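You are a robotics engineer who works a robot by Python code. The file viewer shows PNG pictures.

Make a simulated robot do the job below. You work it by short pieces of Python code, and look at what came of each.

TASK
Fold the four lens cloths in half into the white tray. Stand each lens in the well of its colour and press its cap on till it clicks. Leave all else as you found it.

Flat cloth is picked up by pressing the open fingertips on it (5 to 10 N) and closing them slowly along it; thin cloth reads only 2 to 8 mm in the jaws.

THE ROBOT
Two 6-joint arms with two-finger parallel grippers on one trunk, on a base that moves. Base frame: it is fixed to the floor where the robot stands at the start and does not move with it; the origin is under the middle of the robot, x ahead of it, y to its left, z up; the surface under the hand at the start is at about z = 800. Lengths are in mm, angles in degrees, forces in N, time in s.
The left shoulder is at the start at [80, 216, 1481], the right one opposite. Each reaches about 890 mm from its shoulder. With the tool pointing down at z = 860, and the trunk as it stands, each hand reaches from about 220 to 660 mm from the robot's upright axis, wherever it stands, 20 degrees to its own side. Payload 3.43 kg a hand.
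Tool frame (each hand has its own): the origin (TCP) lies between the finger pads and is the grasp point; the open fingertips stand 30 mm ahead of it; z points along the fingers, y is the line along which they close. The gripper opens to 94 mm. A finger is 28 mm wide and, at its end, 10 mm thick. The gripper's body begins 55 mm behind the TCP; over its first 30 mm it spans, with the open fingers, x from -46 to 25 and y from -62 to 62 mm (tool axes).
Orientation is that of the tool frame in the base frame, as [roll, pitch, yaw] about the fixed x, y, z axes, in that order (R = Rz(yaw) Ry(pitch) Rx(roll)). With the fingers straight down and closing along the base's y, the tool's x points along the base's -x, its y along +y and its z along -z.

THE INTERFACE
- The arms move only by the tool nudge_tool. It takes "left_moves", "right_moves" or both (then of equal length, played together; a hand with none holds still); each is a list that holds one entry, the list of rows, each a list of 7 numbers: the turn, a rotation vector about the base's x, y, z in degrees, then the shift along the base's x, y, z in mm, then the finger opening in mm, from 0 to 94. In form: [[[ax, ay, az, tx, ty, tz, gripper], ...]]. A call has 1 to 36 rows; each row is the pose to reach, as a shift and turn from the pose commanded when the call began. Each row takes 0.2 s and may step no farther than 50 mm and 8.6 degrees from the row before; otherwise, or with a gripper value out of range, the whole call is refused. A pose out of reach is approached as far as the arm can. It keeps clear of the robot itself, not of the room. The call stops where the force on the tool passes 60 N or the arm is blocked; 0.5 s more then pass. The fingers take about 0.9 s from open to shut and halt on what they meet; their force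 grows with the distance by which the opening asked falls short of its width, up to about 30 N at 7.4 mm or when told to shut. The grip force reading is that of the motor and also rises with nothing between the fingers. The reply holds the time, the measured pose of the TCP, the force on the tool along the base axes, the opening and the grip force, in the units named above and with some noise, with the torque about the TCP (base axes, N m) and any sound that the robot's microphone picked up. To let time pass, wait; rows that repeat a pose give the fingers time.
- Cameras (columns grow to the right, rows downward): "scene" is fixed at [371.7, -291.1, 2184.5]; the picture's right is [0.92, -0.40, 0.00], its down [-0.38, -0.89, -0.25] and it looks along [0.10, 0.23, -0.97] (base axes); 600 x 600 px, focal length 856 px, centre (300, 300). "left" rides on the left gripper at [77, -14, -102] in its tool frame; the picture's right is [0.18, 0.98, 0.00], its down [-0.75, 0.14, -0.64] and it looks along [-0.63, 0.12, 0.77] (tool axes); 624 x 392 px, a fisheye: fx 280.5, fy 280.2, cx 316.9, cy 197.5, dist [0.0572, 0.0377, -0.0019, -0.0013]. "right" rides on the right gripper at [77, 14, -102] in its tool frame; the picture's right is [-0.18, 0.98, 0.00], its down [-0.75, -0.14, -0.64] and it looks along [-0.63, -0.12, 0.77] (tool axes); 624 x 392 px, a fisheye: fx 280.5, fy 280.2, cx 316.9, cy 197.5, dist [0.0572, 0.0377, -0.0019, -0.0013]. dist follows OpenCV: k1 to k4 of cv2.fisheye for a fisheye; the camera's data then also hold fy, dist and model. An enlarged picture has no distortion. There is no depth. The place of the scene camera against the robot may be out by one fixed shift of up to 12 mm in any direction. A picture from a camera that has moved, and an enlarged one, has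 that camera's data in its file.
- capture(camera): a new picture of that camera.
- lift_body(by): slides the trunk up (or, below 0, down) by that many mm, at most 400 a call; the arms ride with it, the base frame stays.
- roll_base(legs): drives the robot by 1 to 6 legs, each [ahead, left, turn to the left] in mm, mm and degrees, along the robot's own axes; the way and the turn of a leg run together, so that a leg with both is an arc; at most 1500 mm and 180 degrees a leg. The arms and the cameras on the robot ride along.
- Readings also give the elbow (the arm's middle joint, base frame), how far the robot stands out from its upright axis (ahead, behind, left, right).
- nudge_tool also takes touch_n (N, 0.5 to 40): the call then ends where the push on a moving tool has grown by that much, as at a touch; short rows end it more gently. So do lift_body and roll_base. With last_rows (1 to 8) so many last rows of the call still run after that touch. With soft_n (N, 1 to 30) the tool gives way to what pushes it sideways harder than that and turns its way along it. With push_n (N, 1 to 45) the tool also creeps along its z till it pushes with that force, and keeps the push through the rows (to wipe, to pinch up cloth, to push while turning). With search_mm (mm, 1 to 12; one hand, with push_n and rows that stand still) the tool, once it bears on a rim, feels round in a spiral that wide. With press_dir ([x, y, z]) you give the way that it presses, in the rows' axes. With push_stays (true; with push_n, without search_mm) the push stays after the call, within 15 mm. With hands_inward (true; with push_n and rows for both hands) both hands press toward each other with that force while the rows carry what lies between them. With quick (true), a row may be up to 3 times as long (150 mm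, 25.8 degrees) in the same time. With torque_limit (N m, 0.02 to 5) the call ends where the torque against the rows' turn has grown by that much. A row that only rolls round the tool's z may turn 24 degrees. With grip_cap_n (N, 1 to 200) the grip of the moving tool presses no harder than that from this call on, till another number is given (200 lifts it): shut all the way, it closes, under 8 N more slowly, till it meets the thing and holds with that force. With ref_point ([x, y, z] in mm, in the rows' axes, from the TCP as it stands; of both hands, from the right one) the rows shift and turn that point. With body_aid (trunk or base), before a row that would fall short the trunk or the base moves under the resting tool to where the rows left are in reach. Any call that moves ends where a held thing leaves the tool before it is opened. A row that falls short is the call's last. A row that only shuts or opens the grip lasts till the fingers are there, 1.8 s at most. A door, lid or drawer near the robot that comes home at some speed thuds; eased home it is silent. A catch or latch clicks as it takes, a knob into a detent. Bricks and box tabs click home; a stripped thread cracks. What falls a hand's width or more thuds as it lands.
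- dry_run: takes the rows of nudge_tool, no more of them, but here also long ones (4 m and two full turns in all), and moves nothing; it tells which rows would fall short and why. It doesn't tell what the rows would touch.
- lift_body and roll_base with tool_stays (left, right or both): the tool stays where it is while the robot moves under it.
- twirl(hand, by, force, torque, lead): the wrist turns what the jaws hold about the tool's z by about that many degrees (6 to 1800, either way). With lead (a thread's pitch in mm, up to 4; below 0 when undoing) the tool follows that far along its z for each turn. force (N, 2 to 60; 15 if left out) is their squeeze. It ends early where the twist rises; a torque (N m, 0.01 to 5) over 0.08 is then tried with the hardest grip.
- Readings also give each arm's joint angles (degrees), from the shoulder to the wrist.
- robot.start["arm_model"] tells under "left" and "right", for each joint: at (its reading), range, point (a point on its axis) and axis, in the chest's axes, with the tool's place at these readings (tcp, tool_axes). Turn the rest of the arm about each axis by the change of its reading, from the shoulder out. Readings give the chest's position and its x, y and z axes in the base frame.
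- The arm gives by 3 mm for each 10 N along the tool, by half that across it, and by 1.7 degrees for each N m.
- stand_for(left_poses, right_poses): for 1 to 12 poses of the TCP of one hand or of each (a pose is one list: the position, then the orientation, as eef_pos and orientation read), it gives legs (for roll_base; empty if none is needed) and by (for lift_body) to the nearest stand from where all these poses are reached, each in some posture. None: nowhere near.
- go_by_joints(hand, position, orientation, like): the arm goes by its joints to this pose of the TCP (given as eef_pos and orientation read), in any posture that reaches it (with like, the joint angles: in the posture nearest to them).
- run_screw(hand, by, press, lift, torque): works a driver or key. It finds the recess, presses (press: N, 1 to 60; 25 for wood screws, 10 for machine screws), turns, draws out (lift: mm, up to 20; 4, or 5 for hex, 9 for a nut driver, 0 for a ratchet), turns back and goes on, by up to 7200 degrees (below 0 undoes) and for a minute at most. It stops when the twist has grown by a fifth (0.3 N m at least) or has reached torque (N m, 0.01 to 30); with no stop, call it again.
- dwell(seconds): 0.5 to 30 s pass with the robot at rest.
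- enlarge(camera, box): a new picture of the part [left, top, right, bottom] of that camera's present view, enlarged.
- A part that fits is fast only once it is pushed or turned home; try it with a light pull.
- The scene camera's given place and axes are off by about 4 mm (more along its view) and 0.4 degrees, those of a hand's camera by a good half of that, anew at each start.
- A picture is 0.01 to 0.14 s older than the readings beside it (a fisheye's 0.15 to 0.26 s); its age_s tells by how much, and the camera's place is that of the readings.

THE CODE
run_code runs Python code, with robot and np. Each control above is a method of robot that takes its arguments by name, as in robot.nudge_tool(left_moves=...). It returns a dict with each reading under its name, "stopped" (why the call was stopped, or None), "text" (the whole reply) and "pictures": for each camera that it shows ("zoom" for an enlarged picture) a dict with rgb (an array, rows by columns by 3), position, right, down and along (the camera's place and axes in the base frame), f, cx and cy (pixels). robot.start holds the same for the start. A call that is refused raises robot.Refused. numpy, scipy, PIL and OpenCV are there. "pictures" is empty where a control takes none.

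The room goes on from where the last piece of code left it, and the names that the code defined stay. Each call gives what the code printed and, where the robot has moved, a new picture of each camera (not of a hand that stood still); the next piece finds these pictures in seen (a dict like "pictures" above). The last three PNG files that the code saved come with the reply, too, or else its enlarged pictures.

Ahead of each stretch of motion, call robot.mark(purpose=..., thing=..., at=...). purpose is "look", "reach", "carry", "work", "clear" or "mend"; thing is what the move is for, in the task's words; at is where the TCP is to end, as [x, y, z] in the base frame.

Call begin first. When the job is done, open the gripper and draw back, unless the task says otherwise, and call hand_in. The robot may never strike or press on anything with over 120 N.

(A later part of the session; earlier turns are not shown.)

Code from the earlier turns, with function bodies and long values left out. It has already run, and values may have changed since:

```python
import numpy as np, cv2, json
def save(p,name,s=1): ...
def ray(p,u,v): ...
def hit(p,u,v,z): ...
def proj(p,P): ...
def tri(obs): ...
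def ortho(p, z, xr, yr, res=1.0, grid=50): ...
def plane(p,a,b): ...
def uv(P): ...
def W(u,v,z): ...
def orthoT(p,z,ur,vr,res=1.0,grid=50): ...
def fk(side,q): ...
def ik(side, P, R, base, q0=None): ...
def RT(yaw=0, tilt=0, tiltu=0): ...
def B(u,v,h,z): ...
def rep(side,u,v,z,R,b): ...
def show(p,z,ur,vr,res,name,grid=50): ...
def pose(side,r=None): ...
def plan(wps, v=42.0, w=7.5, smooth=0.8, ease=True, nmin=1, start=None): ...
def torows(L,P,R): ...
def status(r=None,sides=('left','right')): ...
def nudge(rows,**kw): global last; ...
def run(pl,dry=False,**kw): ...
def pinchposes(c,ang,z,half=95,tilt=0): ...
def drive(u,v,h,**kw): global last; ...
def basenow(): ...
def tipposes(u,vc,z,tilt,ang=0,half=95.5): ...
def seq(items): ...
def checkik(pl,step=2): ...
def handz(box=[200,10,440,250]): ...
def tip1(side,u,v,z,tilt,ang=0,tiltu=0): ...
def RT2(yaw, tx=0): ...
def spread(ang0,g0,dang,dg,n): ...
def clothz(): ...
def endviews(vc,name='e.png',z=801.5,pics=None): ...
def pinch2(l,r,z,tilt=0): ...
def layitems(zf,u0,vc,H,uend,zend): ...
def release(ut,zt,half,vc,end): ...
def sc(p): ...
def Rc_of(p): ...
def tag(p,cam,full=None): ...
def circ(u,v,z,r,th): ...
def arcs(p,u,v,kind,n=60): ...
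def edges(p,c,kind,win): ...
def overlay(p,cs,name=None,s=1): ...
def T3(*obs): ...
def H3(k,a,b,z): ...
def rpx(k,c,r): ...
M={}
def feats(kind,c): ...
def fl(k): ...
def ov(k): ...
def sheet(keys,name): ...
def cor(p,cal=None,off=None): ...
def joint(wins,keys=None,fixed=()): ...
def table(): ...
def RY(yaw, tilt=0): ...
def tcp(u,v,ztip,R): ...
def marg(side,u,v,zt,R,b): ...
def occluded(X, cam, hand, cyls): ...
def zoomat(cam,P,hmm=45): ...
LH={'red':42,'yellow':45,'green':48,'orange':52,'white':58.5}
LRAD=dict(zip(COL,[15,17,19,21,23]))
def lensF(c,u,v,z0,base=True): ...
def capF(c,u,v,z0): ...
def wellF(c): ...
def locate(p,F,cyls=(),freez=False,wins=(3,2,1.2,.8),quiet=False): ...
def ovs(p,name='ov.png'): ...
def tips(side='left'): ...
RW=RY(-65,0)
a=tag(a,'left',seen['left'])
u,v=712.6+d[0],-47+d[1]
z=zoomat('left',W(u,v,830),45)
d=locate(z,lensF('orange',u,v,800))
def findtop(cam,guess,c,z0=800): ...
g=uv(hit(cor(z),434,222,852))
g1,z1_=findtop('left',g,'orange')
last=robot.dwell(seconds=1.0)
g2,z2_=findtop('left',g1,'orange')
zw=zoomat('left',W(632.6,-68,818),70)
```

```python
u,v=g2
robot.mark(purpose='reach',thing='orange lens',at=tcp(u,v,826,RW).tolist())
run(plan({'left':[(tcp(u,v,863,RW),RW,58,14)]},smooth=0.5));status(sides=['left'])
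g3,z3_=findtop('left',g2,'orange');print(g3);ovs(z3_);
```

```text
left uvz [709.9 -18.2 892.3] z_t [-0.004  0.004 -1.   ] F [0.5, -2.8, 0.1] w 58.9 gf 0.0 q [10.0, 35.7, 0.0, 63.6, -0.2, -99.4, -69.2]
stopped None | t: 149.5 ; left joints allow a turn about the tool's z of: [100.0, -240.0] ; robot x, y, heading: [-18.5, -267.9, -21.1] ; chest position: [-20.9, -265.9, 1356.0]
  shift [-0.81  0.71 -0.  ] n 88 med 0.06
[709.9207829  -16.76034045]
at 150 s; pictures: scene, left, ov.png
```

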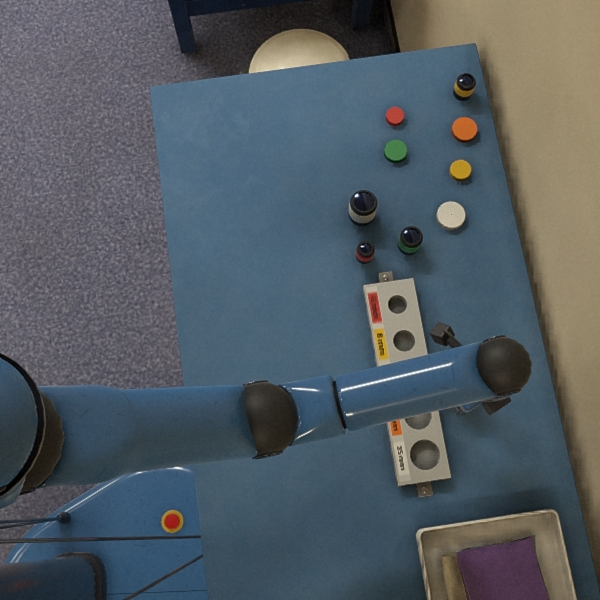

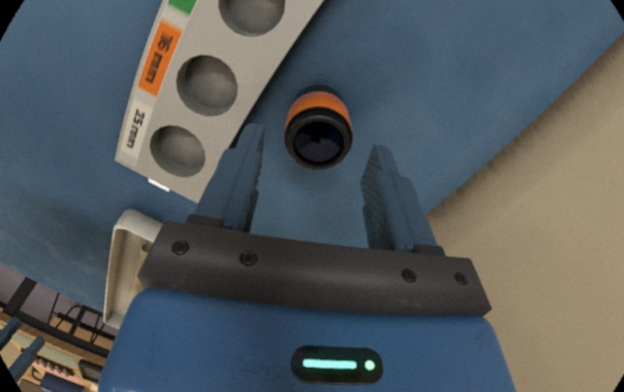

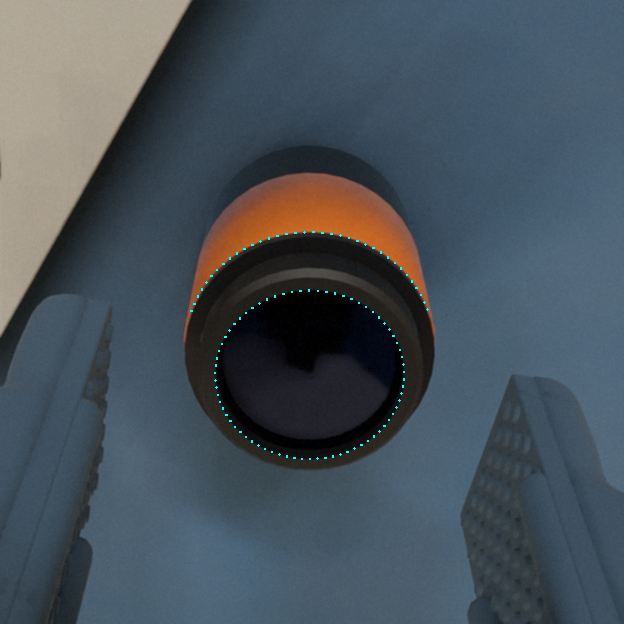

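```python
u,v=g3
run(plan({'left':[(tcp(u,v,826,RW),RW,52,14)]},smooth=0.5))
nudge({'left':[[0,0,0,0,0,0,30]]});status(sides=['left'])
ZG=tips()[2]
z=zoomat('left',W(u,v,835),45);d=locate(z,lensF('orange',u,v,800));t=tips();print('lens - tips',u+d[0]-t[0],v+d[1]-t[1]);im1=ovs(z)
off=np.array([u+d[0]-t[0],v+d[1]-t[1]])
wu,wv=M['worangeu']+.4,M['worangev']-1
robot.mark(purpose='carry',thing='orange lens',at=tcp(wu,wv,830,RW).tolist())
run(plan({'left':[(tcp(u-2,v,858,RW),RW,30,16),(tcp(wu+10,wv+2,860,RW),RW,30,24),(tcp(wu-off[0],wv-off[1],ZG+23,RW),RW,30,10)]},smooth=0.6));status(sides=['left'])
t=tips();z0=800+t[2]-ZG
z=zoomat('left',W(wu,wv,835),75);d=locate(z,lensF('orange',t[0]+off[0],t[1]+off[1],z0));L=t[:2]+off+d[:2]
cy=[(L[0],L[1],21,z0,z0+52)]
dw=[locate(z,wellF(c),cy) for c in('green','orange','white')]
print('lens',L,'well',M['worangeu']+np.mean(dw,0)[0],M['worangev']+np.mean(dw,0)[1])
save(np.hstack([im1,ovs(z)]),'ov.png')
```

```text
left uvz [709.9 -16.2 856.3] z_t [-0.002 -0.003 -1.   ] F [2.2, -0.9, 1.4] w 40.9 gf 29.7 q [10.3, 35.7, 0.0, 57.1, 0.1, -92.8, -69.0]
stopped None | t: 151.5 ; left joints allow a turn about the tool's z of: [100.0, -240.0] ; robot x, y, heading: [-18.5, -267.8, -21.1] ; chest position: [-20.7, -265.8, 1356.0]
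  shift [ 0.24 -0.9   0.  ] n 111 med 0.1
lens - tips 0.34303339145992595 -1.3490615526853595
left uvz [633.  -37.3 879.7] z_t [-0.001 -0.002 -1.   ] F [1.4, -2.0, 0.5] w 40.9 gf 29.9 q [8.5, 21.5, 0.0, 84.7, 0.1, -106.2, -67.2]
stopped None | t: 153.4 ; left joints allow a turn about the tool's z of: [100.0, -240.0] ; robot x, y, heading: [-18.5, -267.8, -21.1] ; chest position: [-20.7, -265.8, 1356.0]
  shift [-0.24 -0.01  0.  ] n 111 med 0.15
  shift [-0.33 -0.96  0.  ] n 60 med 0.06
  shift [-0.39 -0.91  0.  ] n 25 med 0.08
  shift [-0.53 -1.03  0.  ] n 6 med 0.06
lens [633.10768073 -38.76412237] well 632.1992084610938 -38.47413312515806
at 153 s; pictures: scene, left, ov.png
```

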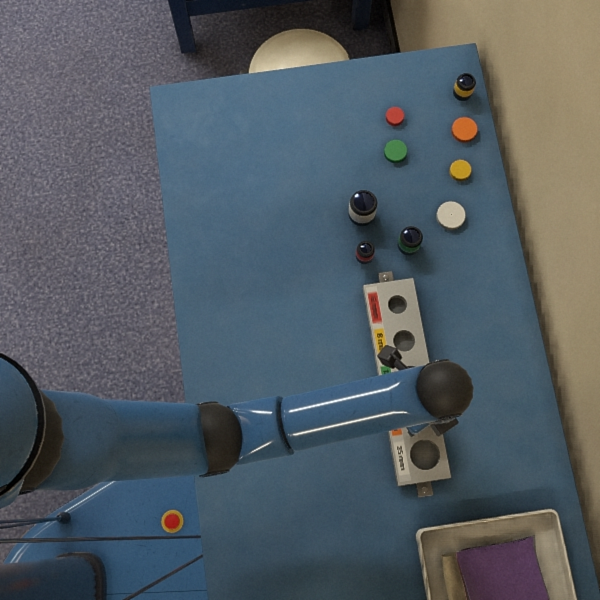

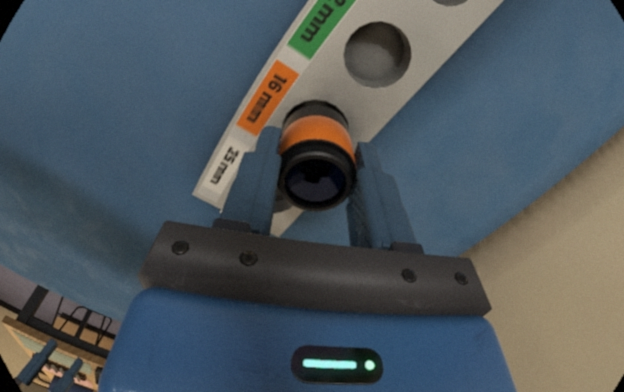

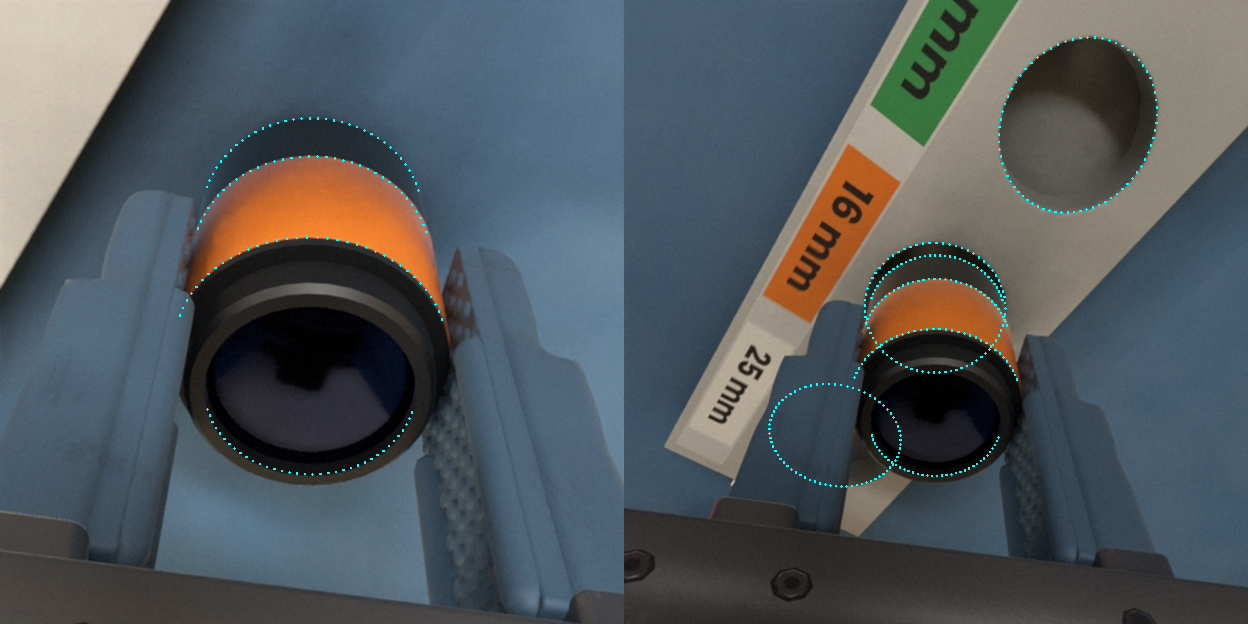

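```python
def lower(dxy,depth,g,first=2.5,step=4,touch=7):
    zs=[first]+list(np.arange(first+step,depth,step))+[depth]
    return nudge({'left':[[0,0,0,*map(float,W(dxy[0],dxy[1],-zz)),g] for zz in zs]},touch_n=touch)
lower((-0.9,0.3),23,30);status(sides=['left']);print('lens bottom',800+tips()[2]-ZG)
```

```text
left uvz [632.4 -37.1 860.3] z_t [-0.002 -0.003 -1.   ] F [1.2, -1.6, 0.6] w 40.9 gf 29.7 q [8.5, 20.9, 0.0, 82.0, 0.2, -103.0, -67.2]
stopped stopped in row 7 (left hand): the force on the tool changed by as much as was asked; the commanded pose now lies on the row's line, as far along as the tool got | t: 155.4 ; left joints allow a turn about the tool's z of: [100.0, -240.0] ; robot x, y, heading: [-18.5, -267.8, -21.1] ; chest position: [-20.6, -265.8, 1355.9] ; stopped in row 7 (left hand): the force on the tool changed by as much as was asked; the commanded pose now lies on the row's line, as far along as the tool got
lens bottom 803.9999999999999
at 155 s; pictures: scene, left
```

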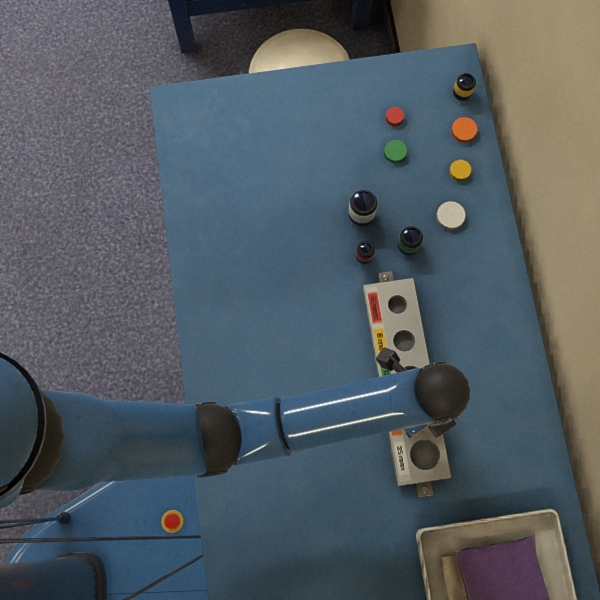

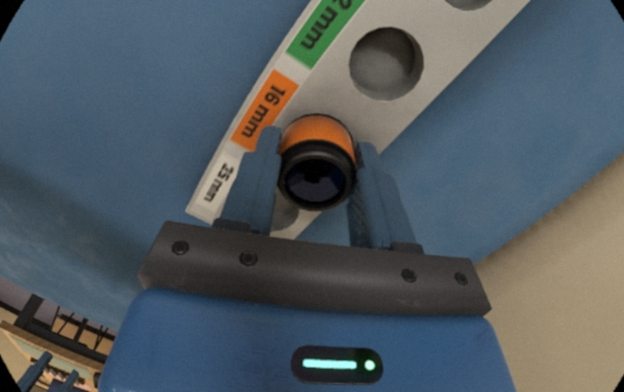

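```python
robot.mark(purpose='clear',thing='orange lens',at=tcp(632.4,-37,885,RW).tolist())
def letgo(g,items,smooth=0.6):
    P,R=pose('left');st={'left':(P,R,float(g))}
    pl=plan({'left':items},smooth=smooth,start=st);checkik(pl)
    return run({'left':[st['left']]+pl['left']})
t=tips();Rn=RY(-58,3)
letgo(54,[(tcp(t[0],t[1],866,RW),RW,54,18),(tcp(630,-15,885,Rn),Rn,54,20)])
z=zoomat('left',W(632.4,-38,835),60);d=locate(z,lensF('orange',632.3,-38.4,804,False),freez=True);ovs(z)
robot.mark(purpose='reach',thing='green lens',at=tcp(M['lgreenu'],M['lgreenv'],824,RW).tolist())
drive(65,115,-18);status()
```

```text
shift [-0.02  0.54  0.45] n 88 med 0.1
base [ 63.2 113.4   0. ] -18.6
left uvz [683.3 231.9 914.9] z_t [ 0.023 -0.042 -0.999] F [0.7, -0.8, -0.8] w 53.9 gf 0.2 q [12.2, 21.4, 0.0, 91.2, 2.5, -111.0, -63.0]
right uvz [ 447.8 -216.8  928.6] z_t [ 0.203 -0.046 -0.978] F [-1.9, -0.8, -0.3] w 38.4 gf 0.1 q [-3.4, 3.0, 0.0, 118.3, 0.4, -109.4, -92.6]
stopped None | t: 160.8 ; robot x, y, heading: [90.4, 93.2, -33.6] ; chest position: [90.4, 91.5, 1356.0]
at 161 s; pictures: scene, right, left, ov.png
```

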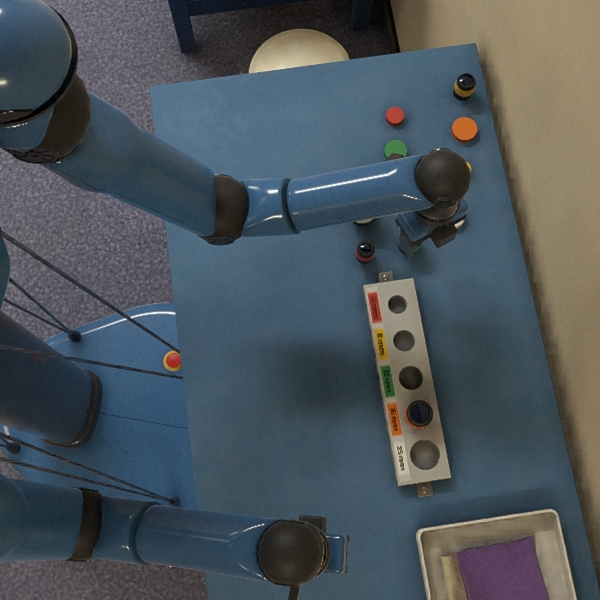

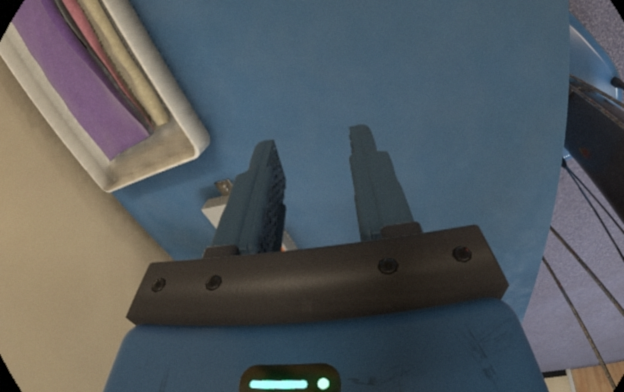

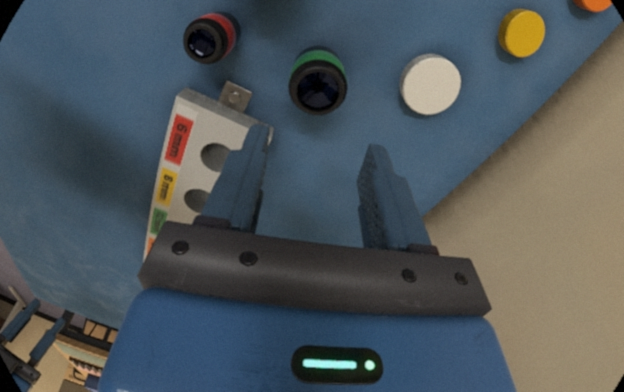

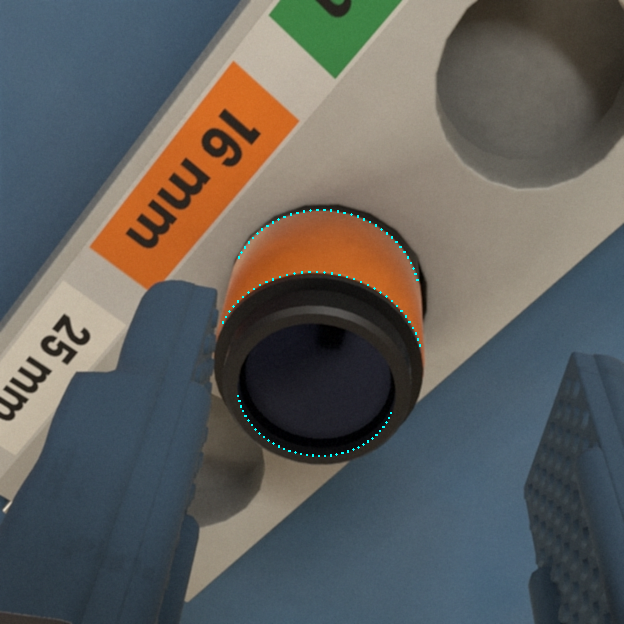

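```python
IN={'orange':np.array([632.3,-38.0])};CAPPED=set()
def cyls(skip=None): return [(p[0],p[1],LRAD[c]+(1 if c in CAPPED else 0),804,804+LH[c]+(5 if c in CAPPED else 0)) for c,p in IN.items() if c!=skip]
def chk(p,F,cy=(),freez=False,lim=3.2,nmin=30,medmax=0.25):
    q0=len(p.get('ov',[]));import io,contextlib
    b=io.StringIO()
    with contextlib.redirect_stdout(b): d=locate(p,F,cy,freez)
    s=b.getvalue();print(s,end='');n=int(s.split(' n ')[1].split()[0]);med=float(s.split('med')[1])
    if n<nmin or med>medmax or np.hypot(d[0],d[1])>lim:
        ovs(p,'bad.png');raise RuntimeError('measurement does not fit')
    return d
def lensT(c,u,v,z0,base=True): F=lensF(c,u,v,z0,base);F[0]=(F[0][0],'full');return F
def seelens(c,u,v):
    z=zoomat('left',W(u,v,830),48);d=chk(z,lensT(c,u,v,800));return u+d[0],v+d[1],z
def griplens(c,u,v,R,zt):
    global ZG,off,GG
    D=2*LRAD[c];GG=D-12
    run(plan({'left':[(tcp(u,v,800+LH[c]+6,R),R,D+14,16),(tcp(u,v,zt,R),R,D+10,13)]},smooth=0.5))
    z=zoomat('left',W(u,v,830),45);chk(z,lensT(c,u,v,800))
    nudge({'left':[[0,0,0,0,0,0,GG]]});status(sides=['left'])
    assert abs(last['left_width']-(D-1))<2.5 and last['left_gripper_force']>20
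    t=tips();ZG=t[2];z=zoomat('left',W(u,v,830),45);d=chk(z,lensT(c,u,v,800))
    P,Rm=pose('left');off=Rm.T@(W(u+d[0],v+d[1],800)-P)   # lens foot in the tool frame
    print('foot in tool',off.round(2));return z
def footpose(u,v,z,R): return W(u,v,z)-R@off
WOFF=np.array([-0.3,-0.6])
def placelens(c,via,R):
    global WOFF
    wu,wv=np.array([M['w'+c+'u'],M['w'+c+'v']])+WOFF
    robot.mark(purpose='carry',thing=c+' lens',at=footpose(wu,wv,804,R).tolist())
    pl=plan({'left':[(footpose(*x[:3],x[3]),x[3],GG,x[4]) for x in via]+[(footpose(wu,wv,823,R),R,GG,11)]},smooth=0.6);checkik(pl);run(pl);status(sides=['left'])
    assert not last['stopped']
    P,Rm=pose('left');f=uv(P+Rm@off)
    z=zoomat('left',W(wu,wv,832),55);d=chk(z,lensT(c,*f),cyls());L=f[:2]+d[:2]
    dw=chk(z,wellF(c),cyls()+[(L[0],L[1],LRAD[c],f[2],f[2]+LH[c])],nmin=12)
    Wp=np.array([M['w'+c+'u'],M['w'+c+'v']])+dw[:2];e=Wp-L;WOFF=dw[:2];print('correction',e.round(2),'foot z',f[2].round(1))
    ovs(z,'w.png');assert np.linalg.norm(e)<2.5
    lower(e,f[2]-804+3.5,GG);P,Rm=pose('left');f=uv(P+Rm@off);print('foot',f.round(1),last['left_wrist_force'],last['stopped'])
    assert f[2]<805.2
    IN[c]=Wp
u,v,z=seelens('green',M['lgreenu'],M['lgreenv']);print(u,v)
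z=griplens('green',u,v,RW,824);ovs(z,'g.png')
placelens('green',[(u-1,v-3,830,RW,16),(650,160,840,RW,36),(633,40,838,RW,30)],RW)
```

```text
shift [ 0.16 -1.98  0.  ] n 142 med 0.14
672.5573629065256 250.90110533814618
  shift [ 0.22  2.04 -0.  ] n 148 med 0.07
left uvz [672.7 252.2 853.7] z_t [-0.002 -0.001 -1.   ] F [-0.5, -2.1, 1.7] w 36.9 gf 30.3 q [13.3, 18.4, 0.0, 84.6, 0.0, -103.0, -59.8]
stopped None | t: 163.2 ; left joints allow a turn about the tool's z of: [110.0, -230.0] ; robot x, y, heading: [90.5, 93.3, -33.5] ; chest position: [91.0, 93.1, 1356.0]
  shift [-0.11  1.07  0.  ] n 140 med 0.06
foot in tool [-0.09 -0.28 53.7 ]
left uvz [632.6  24.2 876.5] z_t [ 0.  0. -1.] F [1.3, -1.1, 1.1] w 36.9 gf 30.1 q [-14.0, 24.8, 0.0, 78.9, 0.0, -103.7, -33.0]
stopped None | t: 166.3 ; left joints allow a turn about the tool's z of: [140.0, -200.0] ; robot x, y, heading: [90.5, 93.3, -33.5] ; chest position: [91.1, 93.0, 1356.0]
  shift [-0.36  0.05  0.  ] n 139 med 0.09
  shift [ 0.22 -0.54  0.  ] n 23 med 0.08
correction [ 0.79 -0.39] foot z 822.8
foot [633.5  23.  804. ] [2.6, -1.4, 6.6] None
at 168 s; pictures: scene, left, g.png, w.png
```

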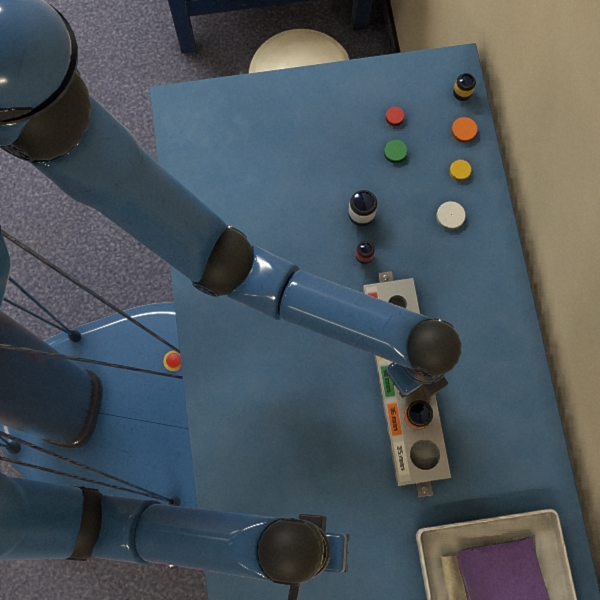

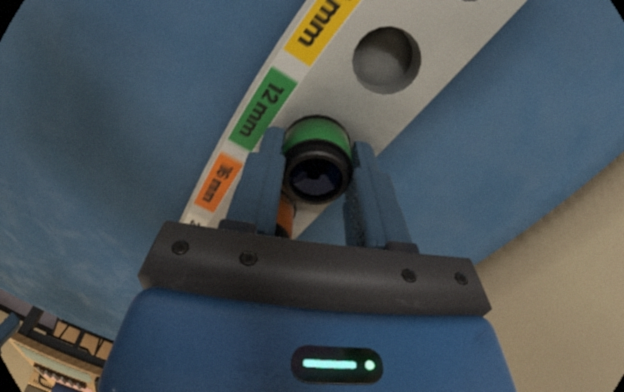

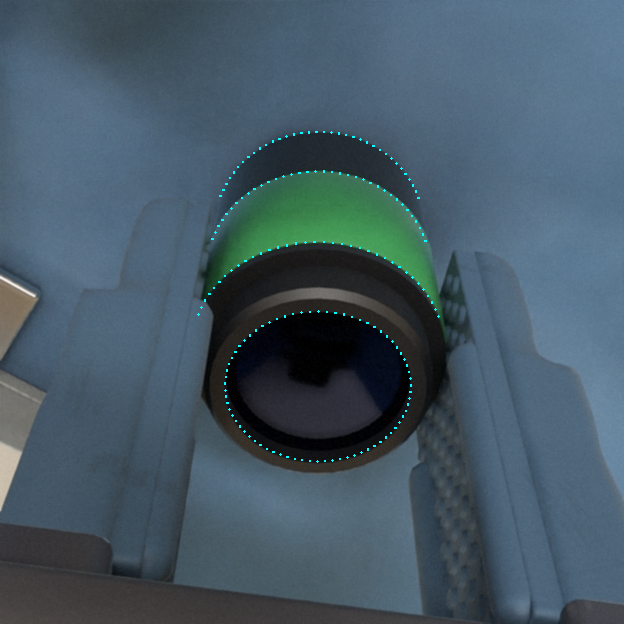

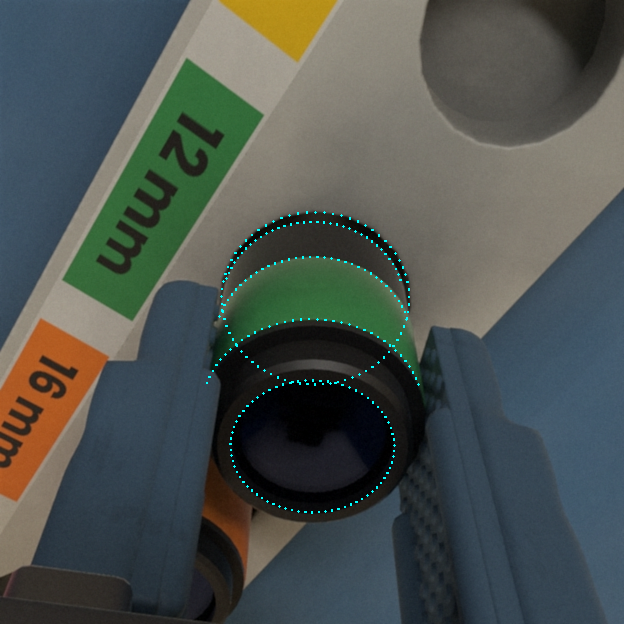

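```python
def nextlens(prev,c,via,R,hz):
    u,v=M['l'+c+'u'],M['l'+c+'v'];t=tips();D=2*LRAD[prev];Rp=pose('left')[1]
    up=804+LH[prev]+12
    robot.mark(purpose='clear',thing=prev+' lens',at=tcp(t[0],t[1],up,Rp).tolist())
    letgo(D+11,[(tcp(t[0],t[1],up+3,Rp),Rp,D+11,18)],smooth=0.4)
    z=zoomat('left',W(*IN[prev],835),55);d=chk(z,lensT(prev,*IN[prev],804,False),cyls(prev),freez=True);IN[prev]=IN[prev]+d[:2];ovs(z,'p.png')
    robot.mark(purpose='reach',thing=c+' lens',at=tcp(u,v,824,R).tolist())
    G=2*LRAD[c]+16
    pl=plan({'left':[(tcp(*x[:3],x[3]),x[3],G,x[4]) for x in via]+[(tcp(u,v,hz,R),R,G,25)]});checkik(pl);run(pl);assert not last['stopped']
    return seelens(c,u,v)
u,v,z=nextlens('green','red',[(605,190,864,RW,40)],RW,856);print(u,v)
z=griplens('red',u,v,RW,822);ovs(z,'g.png')
placelens('red',[(u+1,v-2,830,RW,16),(626,165,836,RW,28)],RW)
```

```text
shift [  3.28  -4.05 -12.66] n 87 med 0.21
Traceback (most recent call last):
  File "code68", line 12, in <module>
    u,v,z=nextlens('green','red',[(605,190,864,RW,40)],RW,856);print(u,v)
          ~~~~~~~~^^^^^^^^^^^^^^^^^^^^^^^^^^^^^^^^^^^^^^^^^^^^
  File "code68", line 7, in nextlens
    z=zoomat('left',W(*IN[prev],835),55);d=chk(z,lensT(prev,*IN[prev],804,False),cyls(prev),freez=True);IN[prev]=IN[prev]+d[:2];ovs(z,'p.png')
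                                           ~~~^^^^^^^^^^^^^^^^^^^^^^^^^^^^^^^^^^^^^^^^^^^^^^^^^^^^^^^^^
  File "code67", line 10, in chk
    ovs(p,'bad.png');raise RuntimeError('measurement does not fit')
                     ^^^^^^^^^^^^^^^^^^^^^^^^^^^^^^^^^^^^^^^^^^^^^^
RuntimeError: measurement does not fit
at 170 s; pictures: scene, left, bad.png
```

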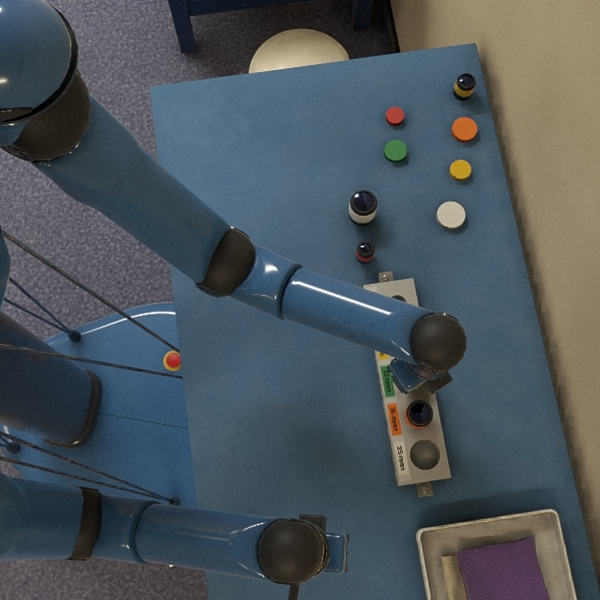

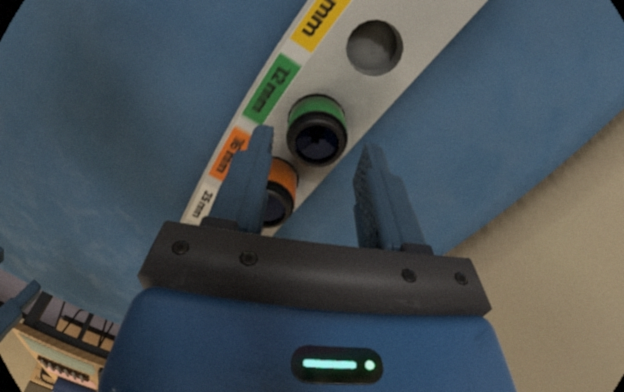

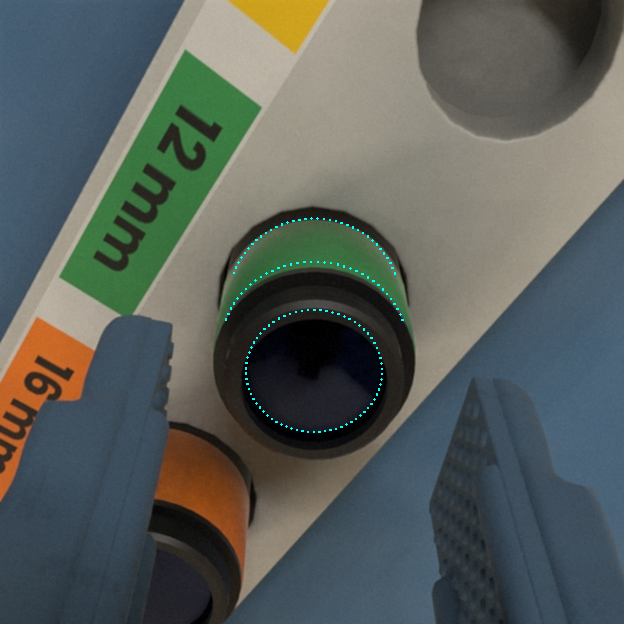

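```python
z=zoomat('left',W(*IN['green'],835),55);print(IN['green']);d=locate(z,lensT('green',*IN['green'],804,False),cyls('green'),wins=(2,1.2,.8));d2=locate(z,wellF('yellow'));ovs(z,'p.png');status(sides=['left'])
```

```text
[632.79738981  23.71824003]
  shift [ 0.91 -0.72  0.  ] n 114 med 0.13
  shift [ 0.43 -0.86  0.  ] n 31 med 0.09
left uvz [633.7  23.  893.4] z_t [-0.001  0.002 -1.   ] F [1.4, -1.9, -1.2] w 49.0 gf 0.1 q [-14.0, 25.5, 0.0, 80.8, 0.0, -106.4, -32.9]
stopped None | t: 170.4 ; left joints allow a turn about the tool's z of: [140.0, -200.0] ; robot x, y, heading: [90.5, 93.3, -33.5] ; chest position: [91.1, 93.0, 1356.0]
at 170 s; pictures: p.png
```

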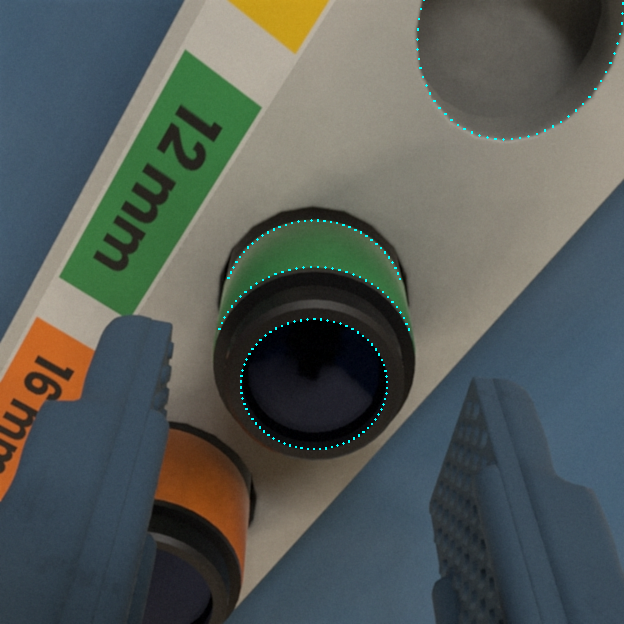

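```python
IN['green']=IN['green']+d[:2]
u,v=M['lredu'],M['lredv']
robot.mark(purpose='reach',thing='red lens',at=tcp(u,v,822,RW).tolist())
pl=plan({'left':[(tcp(603,200,864,RW),RW,46,40),(tcp(u,v,856,RW),RW,46,25)]});checkik(pl);run(pl)
u,v,z=seelens('red',u,v);print(u,v)
z=griplens('red',u,v,RW,822);ovs(z,'g.png')
placelens('red',[(u+1,v-2,830,RW,16),(626,165,836,RW,28)],RW)
```

```text
shift [-0.42  2.16  0.  ] n 148 med 0.08
594.3044408792882 246.85146852982126
  shift [ 0.29 -1.71 -0.  ] n 148 med 0.1
left uvz [594.4 246.6 851.2] z_t [-0.001 -0.002 -1.   ] F [0.3, -1.8, 1.7] w 28.6 gf 30.3 q [11.6, 6.1, 0.0, 100.8, 0.1, -106.9, -58.1]
stopped None | t: 174.4 ; left joints allow a turn about the tool's z of: [110.0, -230.0] ; robot x, y, heading: [90.5, 93.3, -33.5] ; chest position: [91.1, 93.1, 1356.0]
  shift [ 0.66 -2.53  0.  ] n 134 med 0.07
foot in tool [-2.15 -0.39 51.2 ]
left uvz [632.  149.9 874.7] z_t [ 0.001  0.006 -1.   ] F [0.1, -0.4, -0.2] w 28.6 gf 30.0 q [-0.5, 15.9, 0.0, 92.0, -0.4, -107.9, -46.2]
stopped None | t: 177.1 ; left joints allow a turn about the tool's z of: [120.0, -210.0] ; robot x, y, heading: [90.5, 93.3, -33.5] ; chest position: [91.1, 93.0, 1356.0]
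  shift [-0.22 -0.3   0.  ] n 130 med 0.13
  shift [ 0.32 -0.08  0.  ] n 25 med 0.09
correction [0.37 0.26] foot z 823.5
foot [632.9 148.5 804.1] [1.2, -2.2, 1.3] stopped in row 7 (left hand): the force on the tool changed by as much as was asked; the commanded pose now lies on the row's line, as far along as the tool got
at 179 s; pictures: scene, left, g.png, w.png
```

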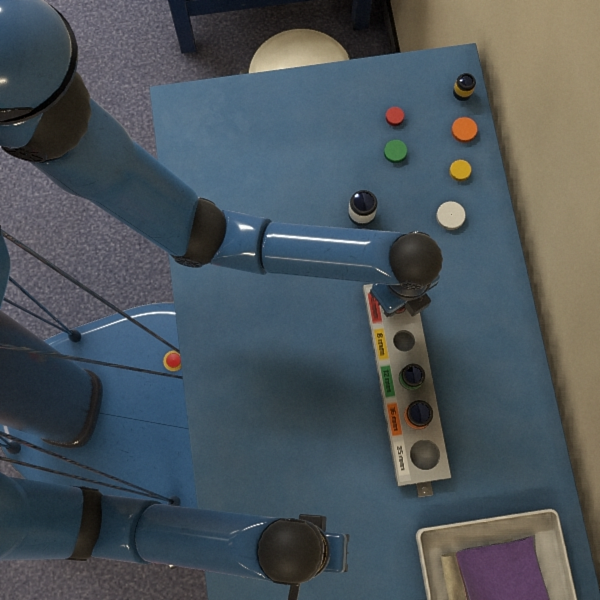

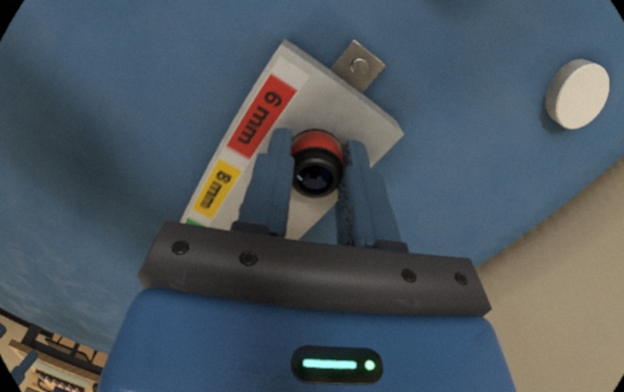

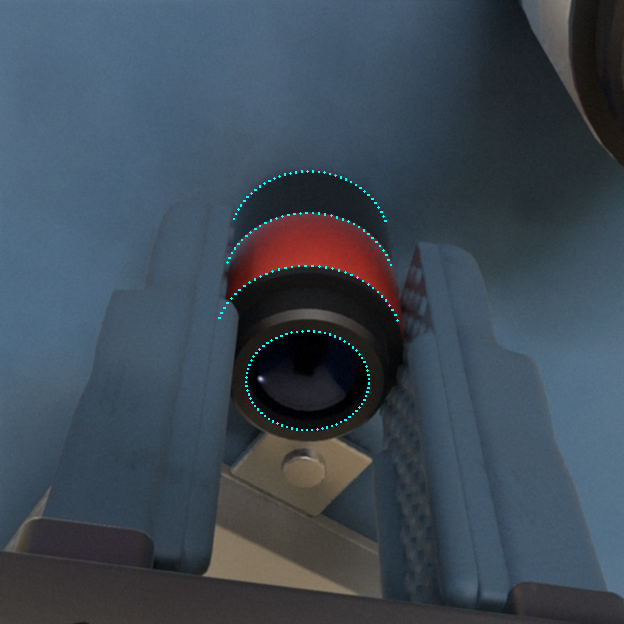

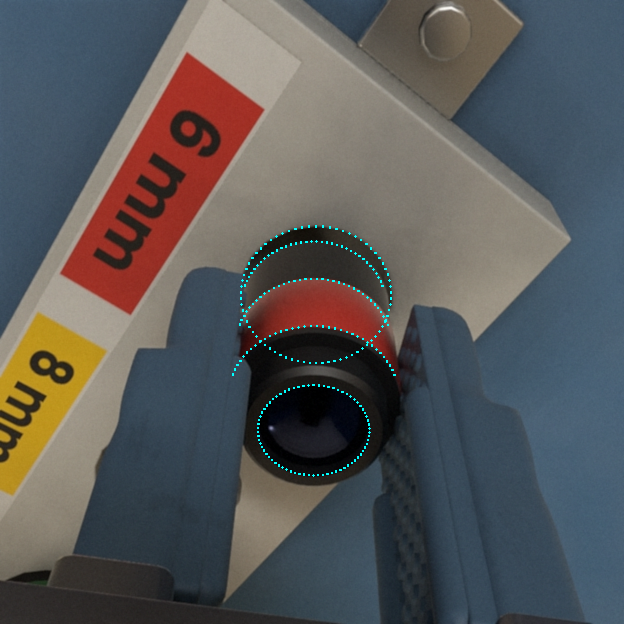

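```python
def nextlens(prev,c,via,R,hz,zt=824):
    u,v=M['l'+c+'u'],M['l'+c+'v'];t=tips();D=2*LRAD[prev];Rp=pose('left')[1]
    up=804+LH[prev]+16;G=2*LRAD[c]+16
    robot.mark(purpose='clear',thing=prev+' lens',at=tcp(t[0],t[1],up,Rp).tolist())
    st={'left':(*pose('left'),float(D+11))}
    pl=plan({'left':[(tcp(t[0],t[1],up+4,Rp),Rp,D+11,20)]+[(tcp(*x[:3],x[3]),x[3],G,x[4]) for x in via]+[(tcp(u,v,hz,R),R,G,22)]},smooth=0.6,start=st);checkik(pl)
    L=[st['left']]+pl['left'];k=next(i for i,x in enumerate(L) if (x[0]+30*x[1][:,2])[2]>up-8)
    assert np.linalg.norm((L[k][0]+30*L[k][1][:,2]-W(*t))[:2])<14
    return L,k,(u,v)
def go_next(L,k,purpose,thing,at):
    # one flowing call; the mark names where it is going
    robot.mark(purpose=purpose,thing=thing,at=list(map(float,at)));r=run({'left':L});assert not r['stopped']
L,k,(u,v)=nextlens('red','white',[(612,255,872,RT(-65,2),36)],RW,868)
go_next(L,k,'reach','white lens',tcp(u,v,828,RW));status(sides=['left'])
u,v,z=seelens('white',u,v);u,v=(u+M['lwhiteu'])/2,(v+M['lwhitev'])/2;print(u,v)
z=griplens('white',u,v,RW,826);ovs(z,'g.png')
placelens('white',[(u+2,v-3,826,RW,16),(622,235,852,RT(-65,3),32),(632,130,868,RT(-65,3),38),(632.6,-60,868,RW,38),(632.6,-97,864,RW,22)],RW)
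```

```text
left uvz [602.9 321.2 897.7] z_t [ 0.003  0.001 -1.   ] F [-0.1, -3.2, 0.5] w 60.6 gf 0.0 q [22.4, 8.8, 0.0, 106.0, -0.1, -114.5, -69.4]
stopped None | t: 182.2 ; left joints allow a turn about the tool's z of: [100.0, -240.0] ; robot x, y, heading: [90.5, 93.3, -33.5] ; chest position: [91.0, 93.1, 1356.0]
  shift [0.61 0.14 0.  ] n 148 med 0.08
603.2203161821501 320.6327714863502
  shift [-0.35  0.44 -0.  ] n 144 med 0.25
left uvz [602.8 320.8 856.2] z_t [-0.006 -0.005 -1.   ] F [0.1, -1.1, 1.0] w 45.4 gf 30.0 q [22.5, 7.4, 0.0, 100.0, 0.3, -107.8, -68.9]
stopped None | t: 184.2 ; left joints allow a turn about the tool's z of: [100.0, -240.0] ; robot x, y, heading: [90.5, 93.3, -33.5] ; chest position: [90.9, 93.1, 1356.0]
  shift [-0.81 -0.46 -0.  ] n 142 med 0.08
foot in tool [-0.25 -0.23 56.2 ]
left uvz [633.9 -99.4 878.7] z_t [ 0.002  0.001 -1.   ] F [1.7, -2.4, -0.1] w 45.4 gf 30.0 q [-24.3, 39.7, 0.0, 54.0, -0.1, -93.6, -22.3]
stopped None | t: 188.5 ; left joints allow a turn about the tool's z of: [150.0, -190.0] ; robot x, y, heading: [90.5, 93.3, -33.5] ; chest position: [91.2, 92.8, 1356.0]
  shift [-0.17 -0.23 -0.  ] n 141 med 0.05
  shift [ 0.64 -0.31  0.  ] n 25 med 0.11
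correction [-0.47  0.26] foot z 822.5
foot [ 633.2 -100.   804. ] [0.8, -3.8, 4.5] None
at 190 s; pictures: scene, left, g.png, w.png
```

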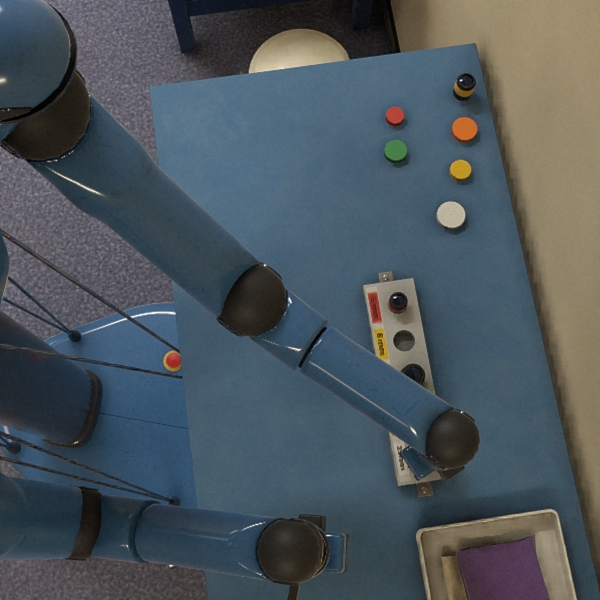

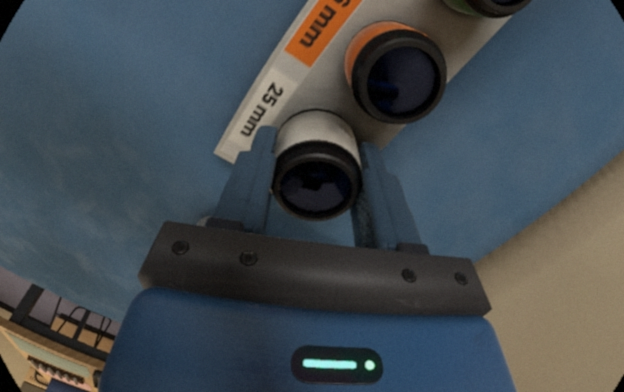

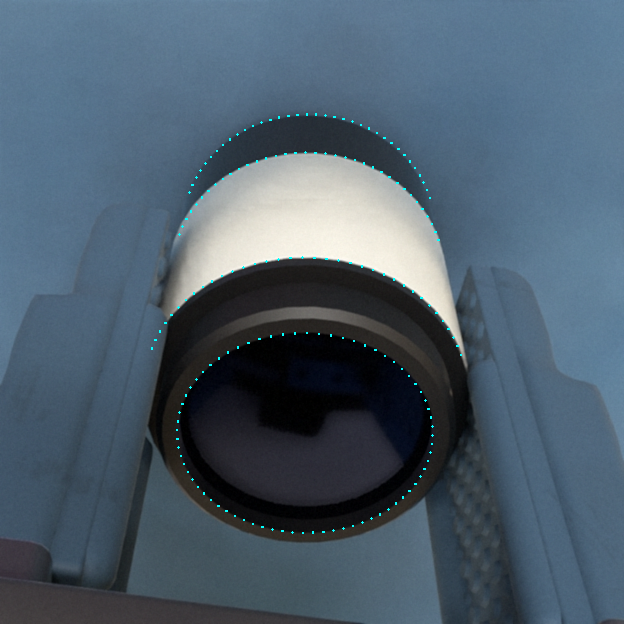

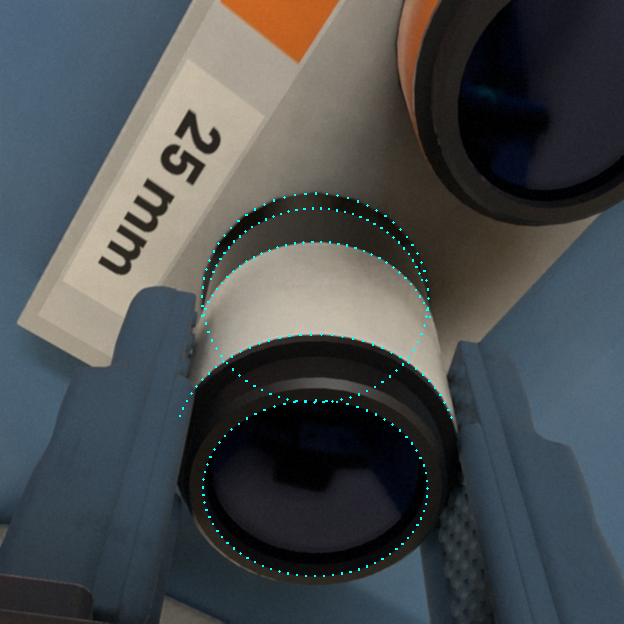

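```python
RYl=RY(5,20);RYw=RY(-65,20)
L,k,(u,v)=nextlens('white','yellow',[(680,90,890,RY(-45,6),45),(790,440,884,RY(-3,18),45)],RYl,860)
go_next(L,k,'reach','yellow lens',tcp(u+2.5,v,824,RYl));status(sides=['left'])
u,v,z=seelens('yellow',u,v);print(u,v);ovs(z,'h.png');
```

```text
left uvz [807.6 519.4 884.8] z_t [ 0.337  0.035 -0.941] F [-0.6, -3.1, -0.1] w 51.4 gf 0.1 q [40.8, 38.7, 0.0, 54.7, 5.8, -74.4, -18.2]
stopped None | t: 195.7 ; left joints allow a turn about the tool's z of: [150.0, -190.0] ; robot x, y, heading: [90.5, 93.3, -33.5] ; chest position: [91.0, 93.2, 1356.0]
  shift [ 2.21  2.48 -0.  ] n 103 med 0.22
Traceback (most recent call last):
  File "code72", line 5, in <module>
    u,v,z=seelens('yellow',u,v);print(u,v);ovs(z,'h.png');
          ~~~~~~~^^^^^^^^^^^^^^
  File "code67", line 14, in seelens
    z=zoomat('left',W(u,v,830),48);d=chk(z,lensT(c,u,v,800));return u+d[0],v+d[1],z
                                     ~~~^^^^^^^^^^^^^^^^^^^^
  File "code67", line 10, in chk
    ovs(p,'bad.png');raise RuntimeError('measurement does not fit')
                     ^^^^^^^^^^^^^^^^^^^^^^^^^^^^^^^^^^^^^^^^^^^^^^
RuntimeError: measurement does not fit
at 196 s; pictures: scene, left, bad.png
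```

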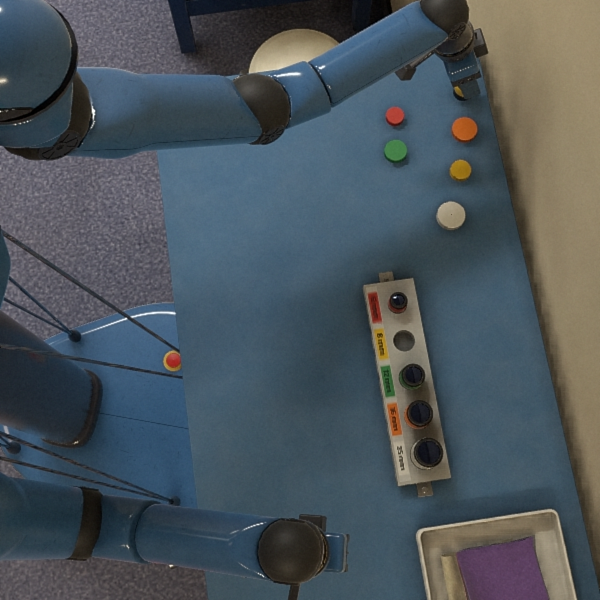

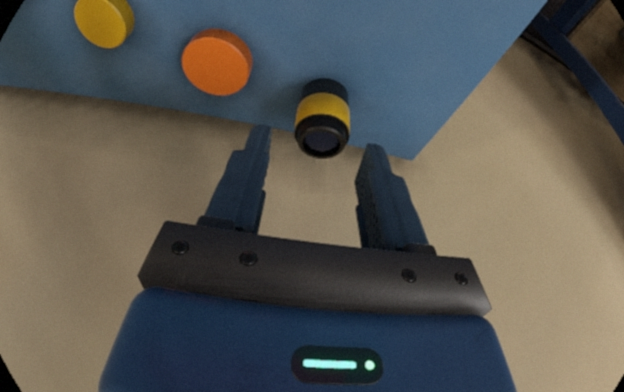

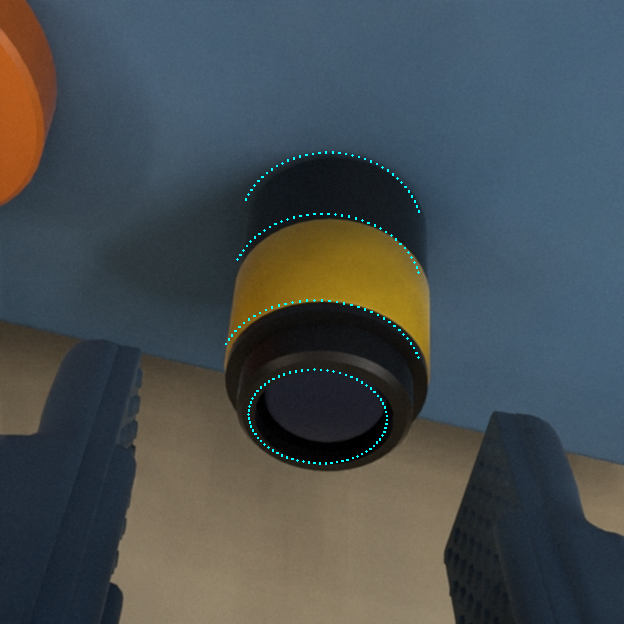

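```python
z=zoomat('left',W(u,v,830),48);d=locate(z,lensT('yellow',u+3,v+3.5,800),wins=(2,1.5,1,.8));print(u+3+d[0],v+3.5+d[1])
z['ov']=[];d2=locate(z,lensT('yellow',u+3+d[0],v+3.5+d[1],800),freez=True,wins=(1,.8,.6));ovs(z,'h.png')
zo=zoomat('left',W(806,446,806),40);locate(zo,capF('orange',M['corangeu'],M['corangev'],800),wins=(4,3,2,1,.8));ovs(zo,'o.png');
```

```text
shift [-0.89 -0.02 -0.  ] n 150 med 0.14
820.635542690212 523.6356836205732
  shift [ 1.6   0.35 -1.58] n 148 med 0.14
  shift [ 1.89  3.67 -0.  ] n 60 med 0.14
at 196 s; pictures: h.png, o.png
```

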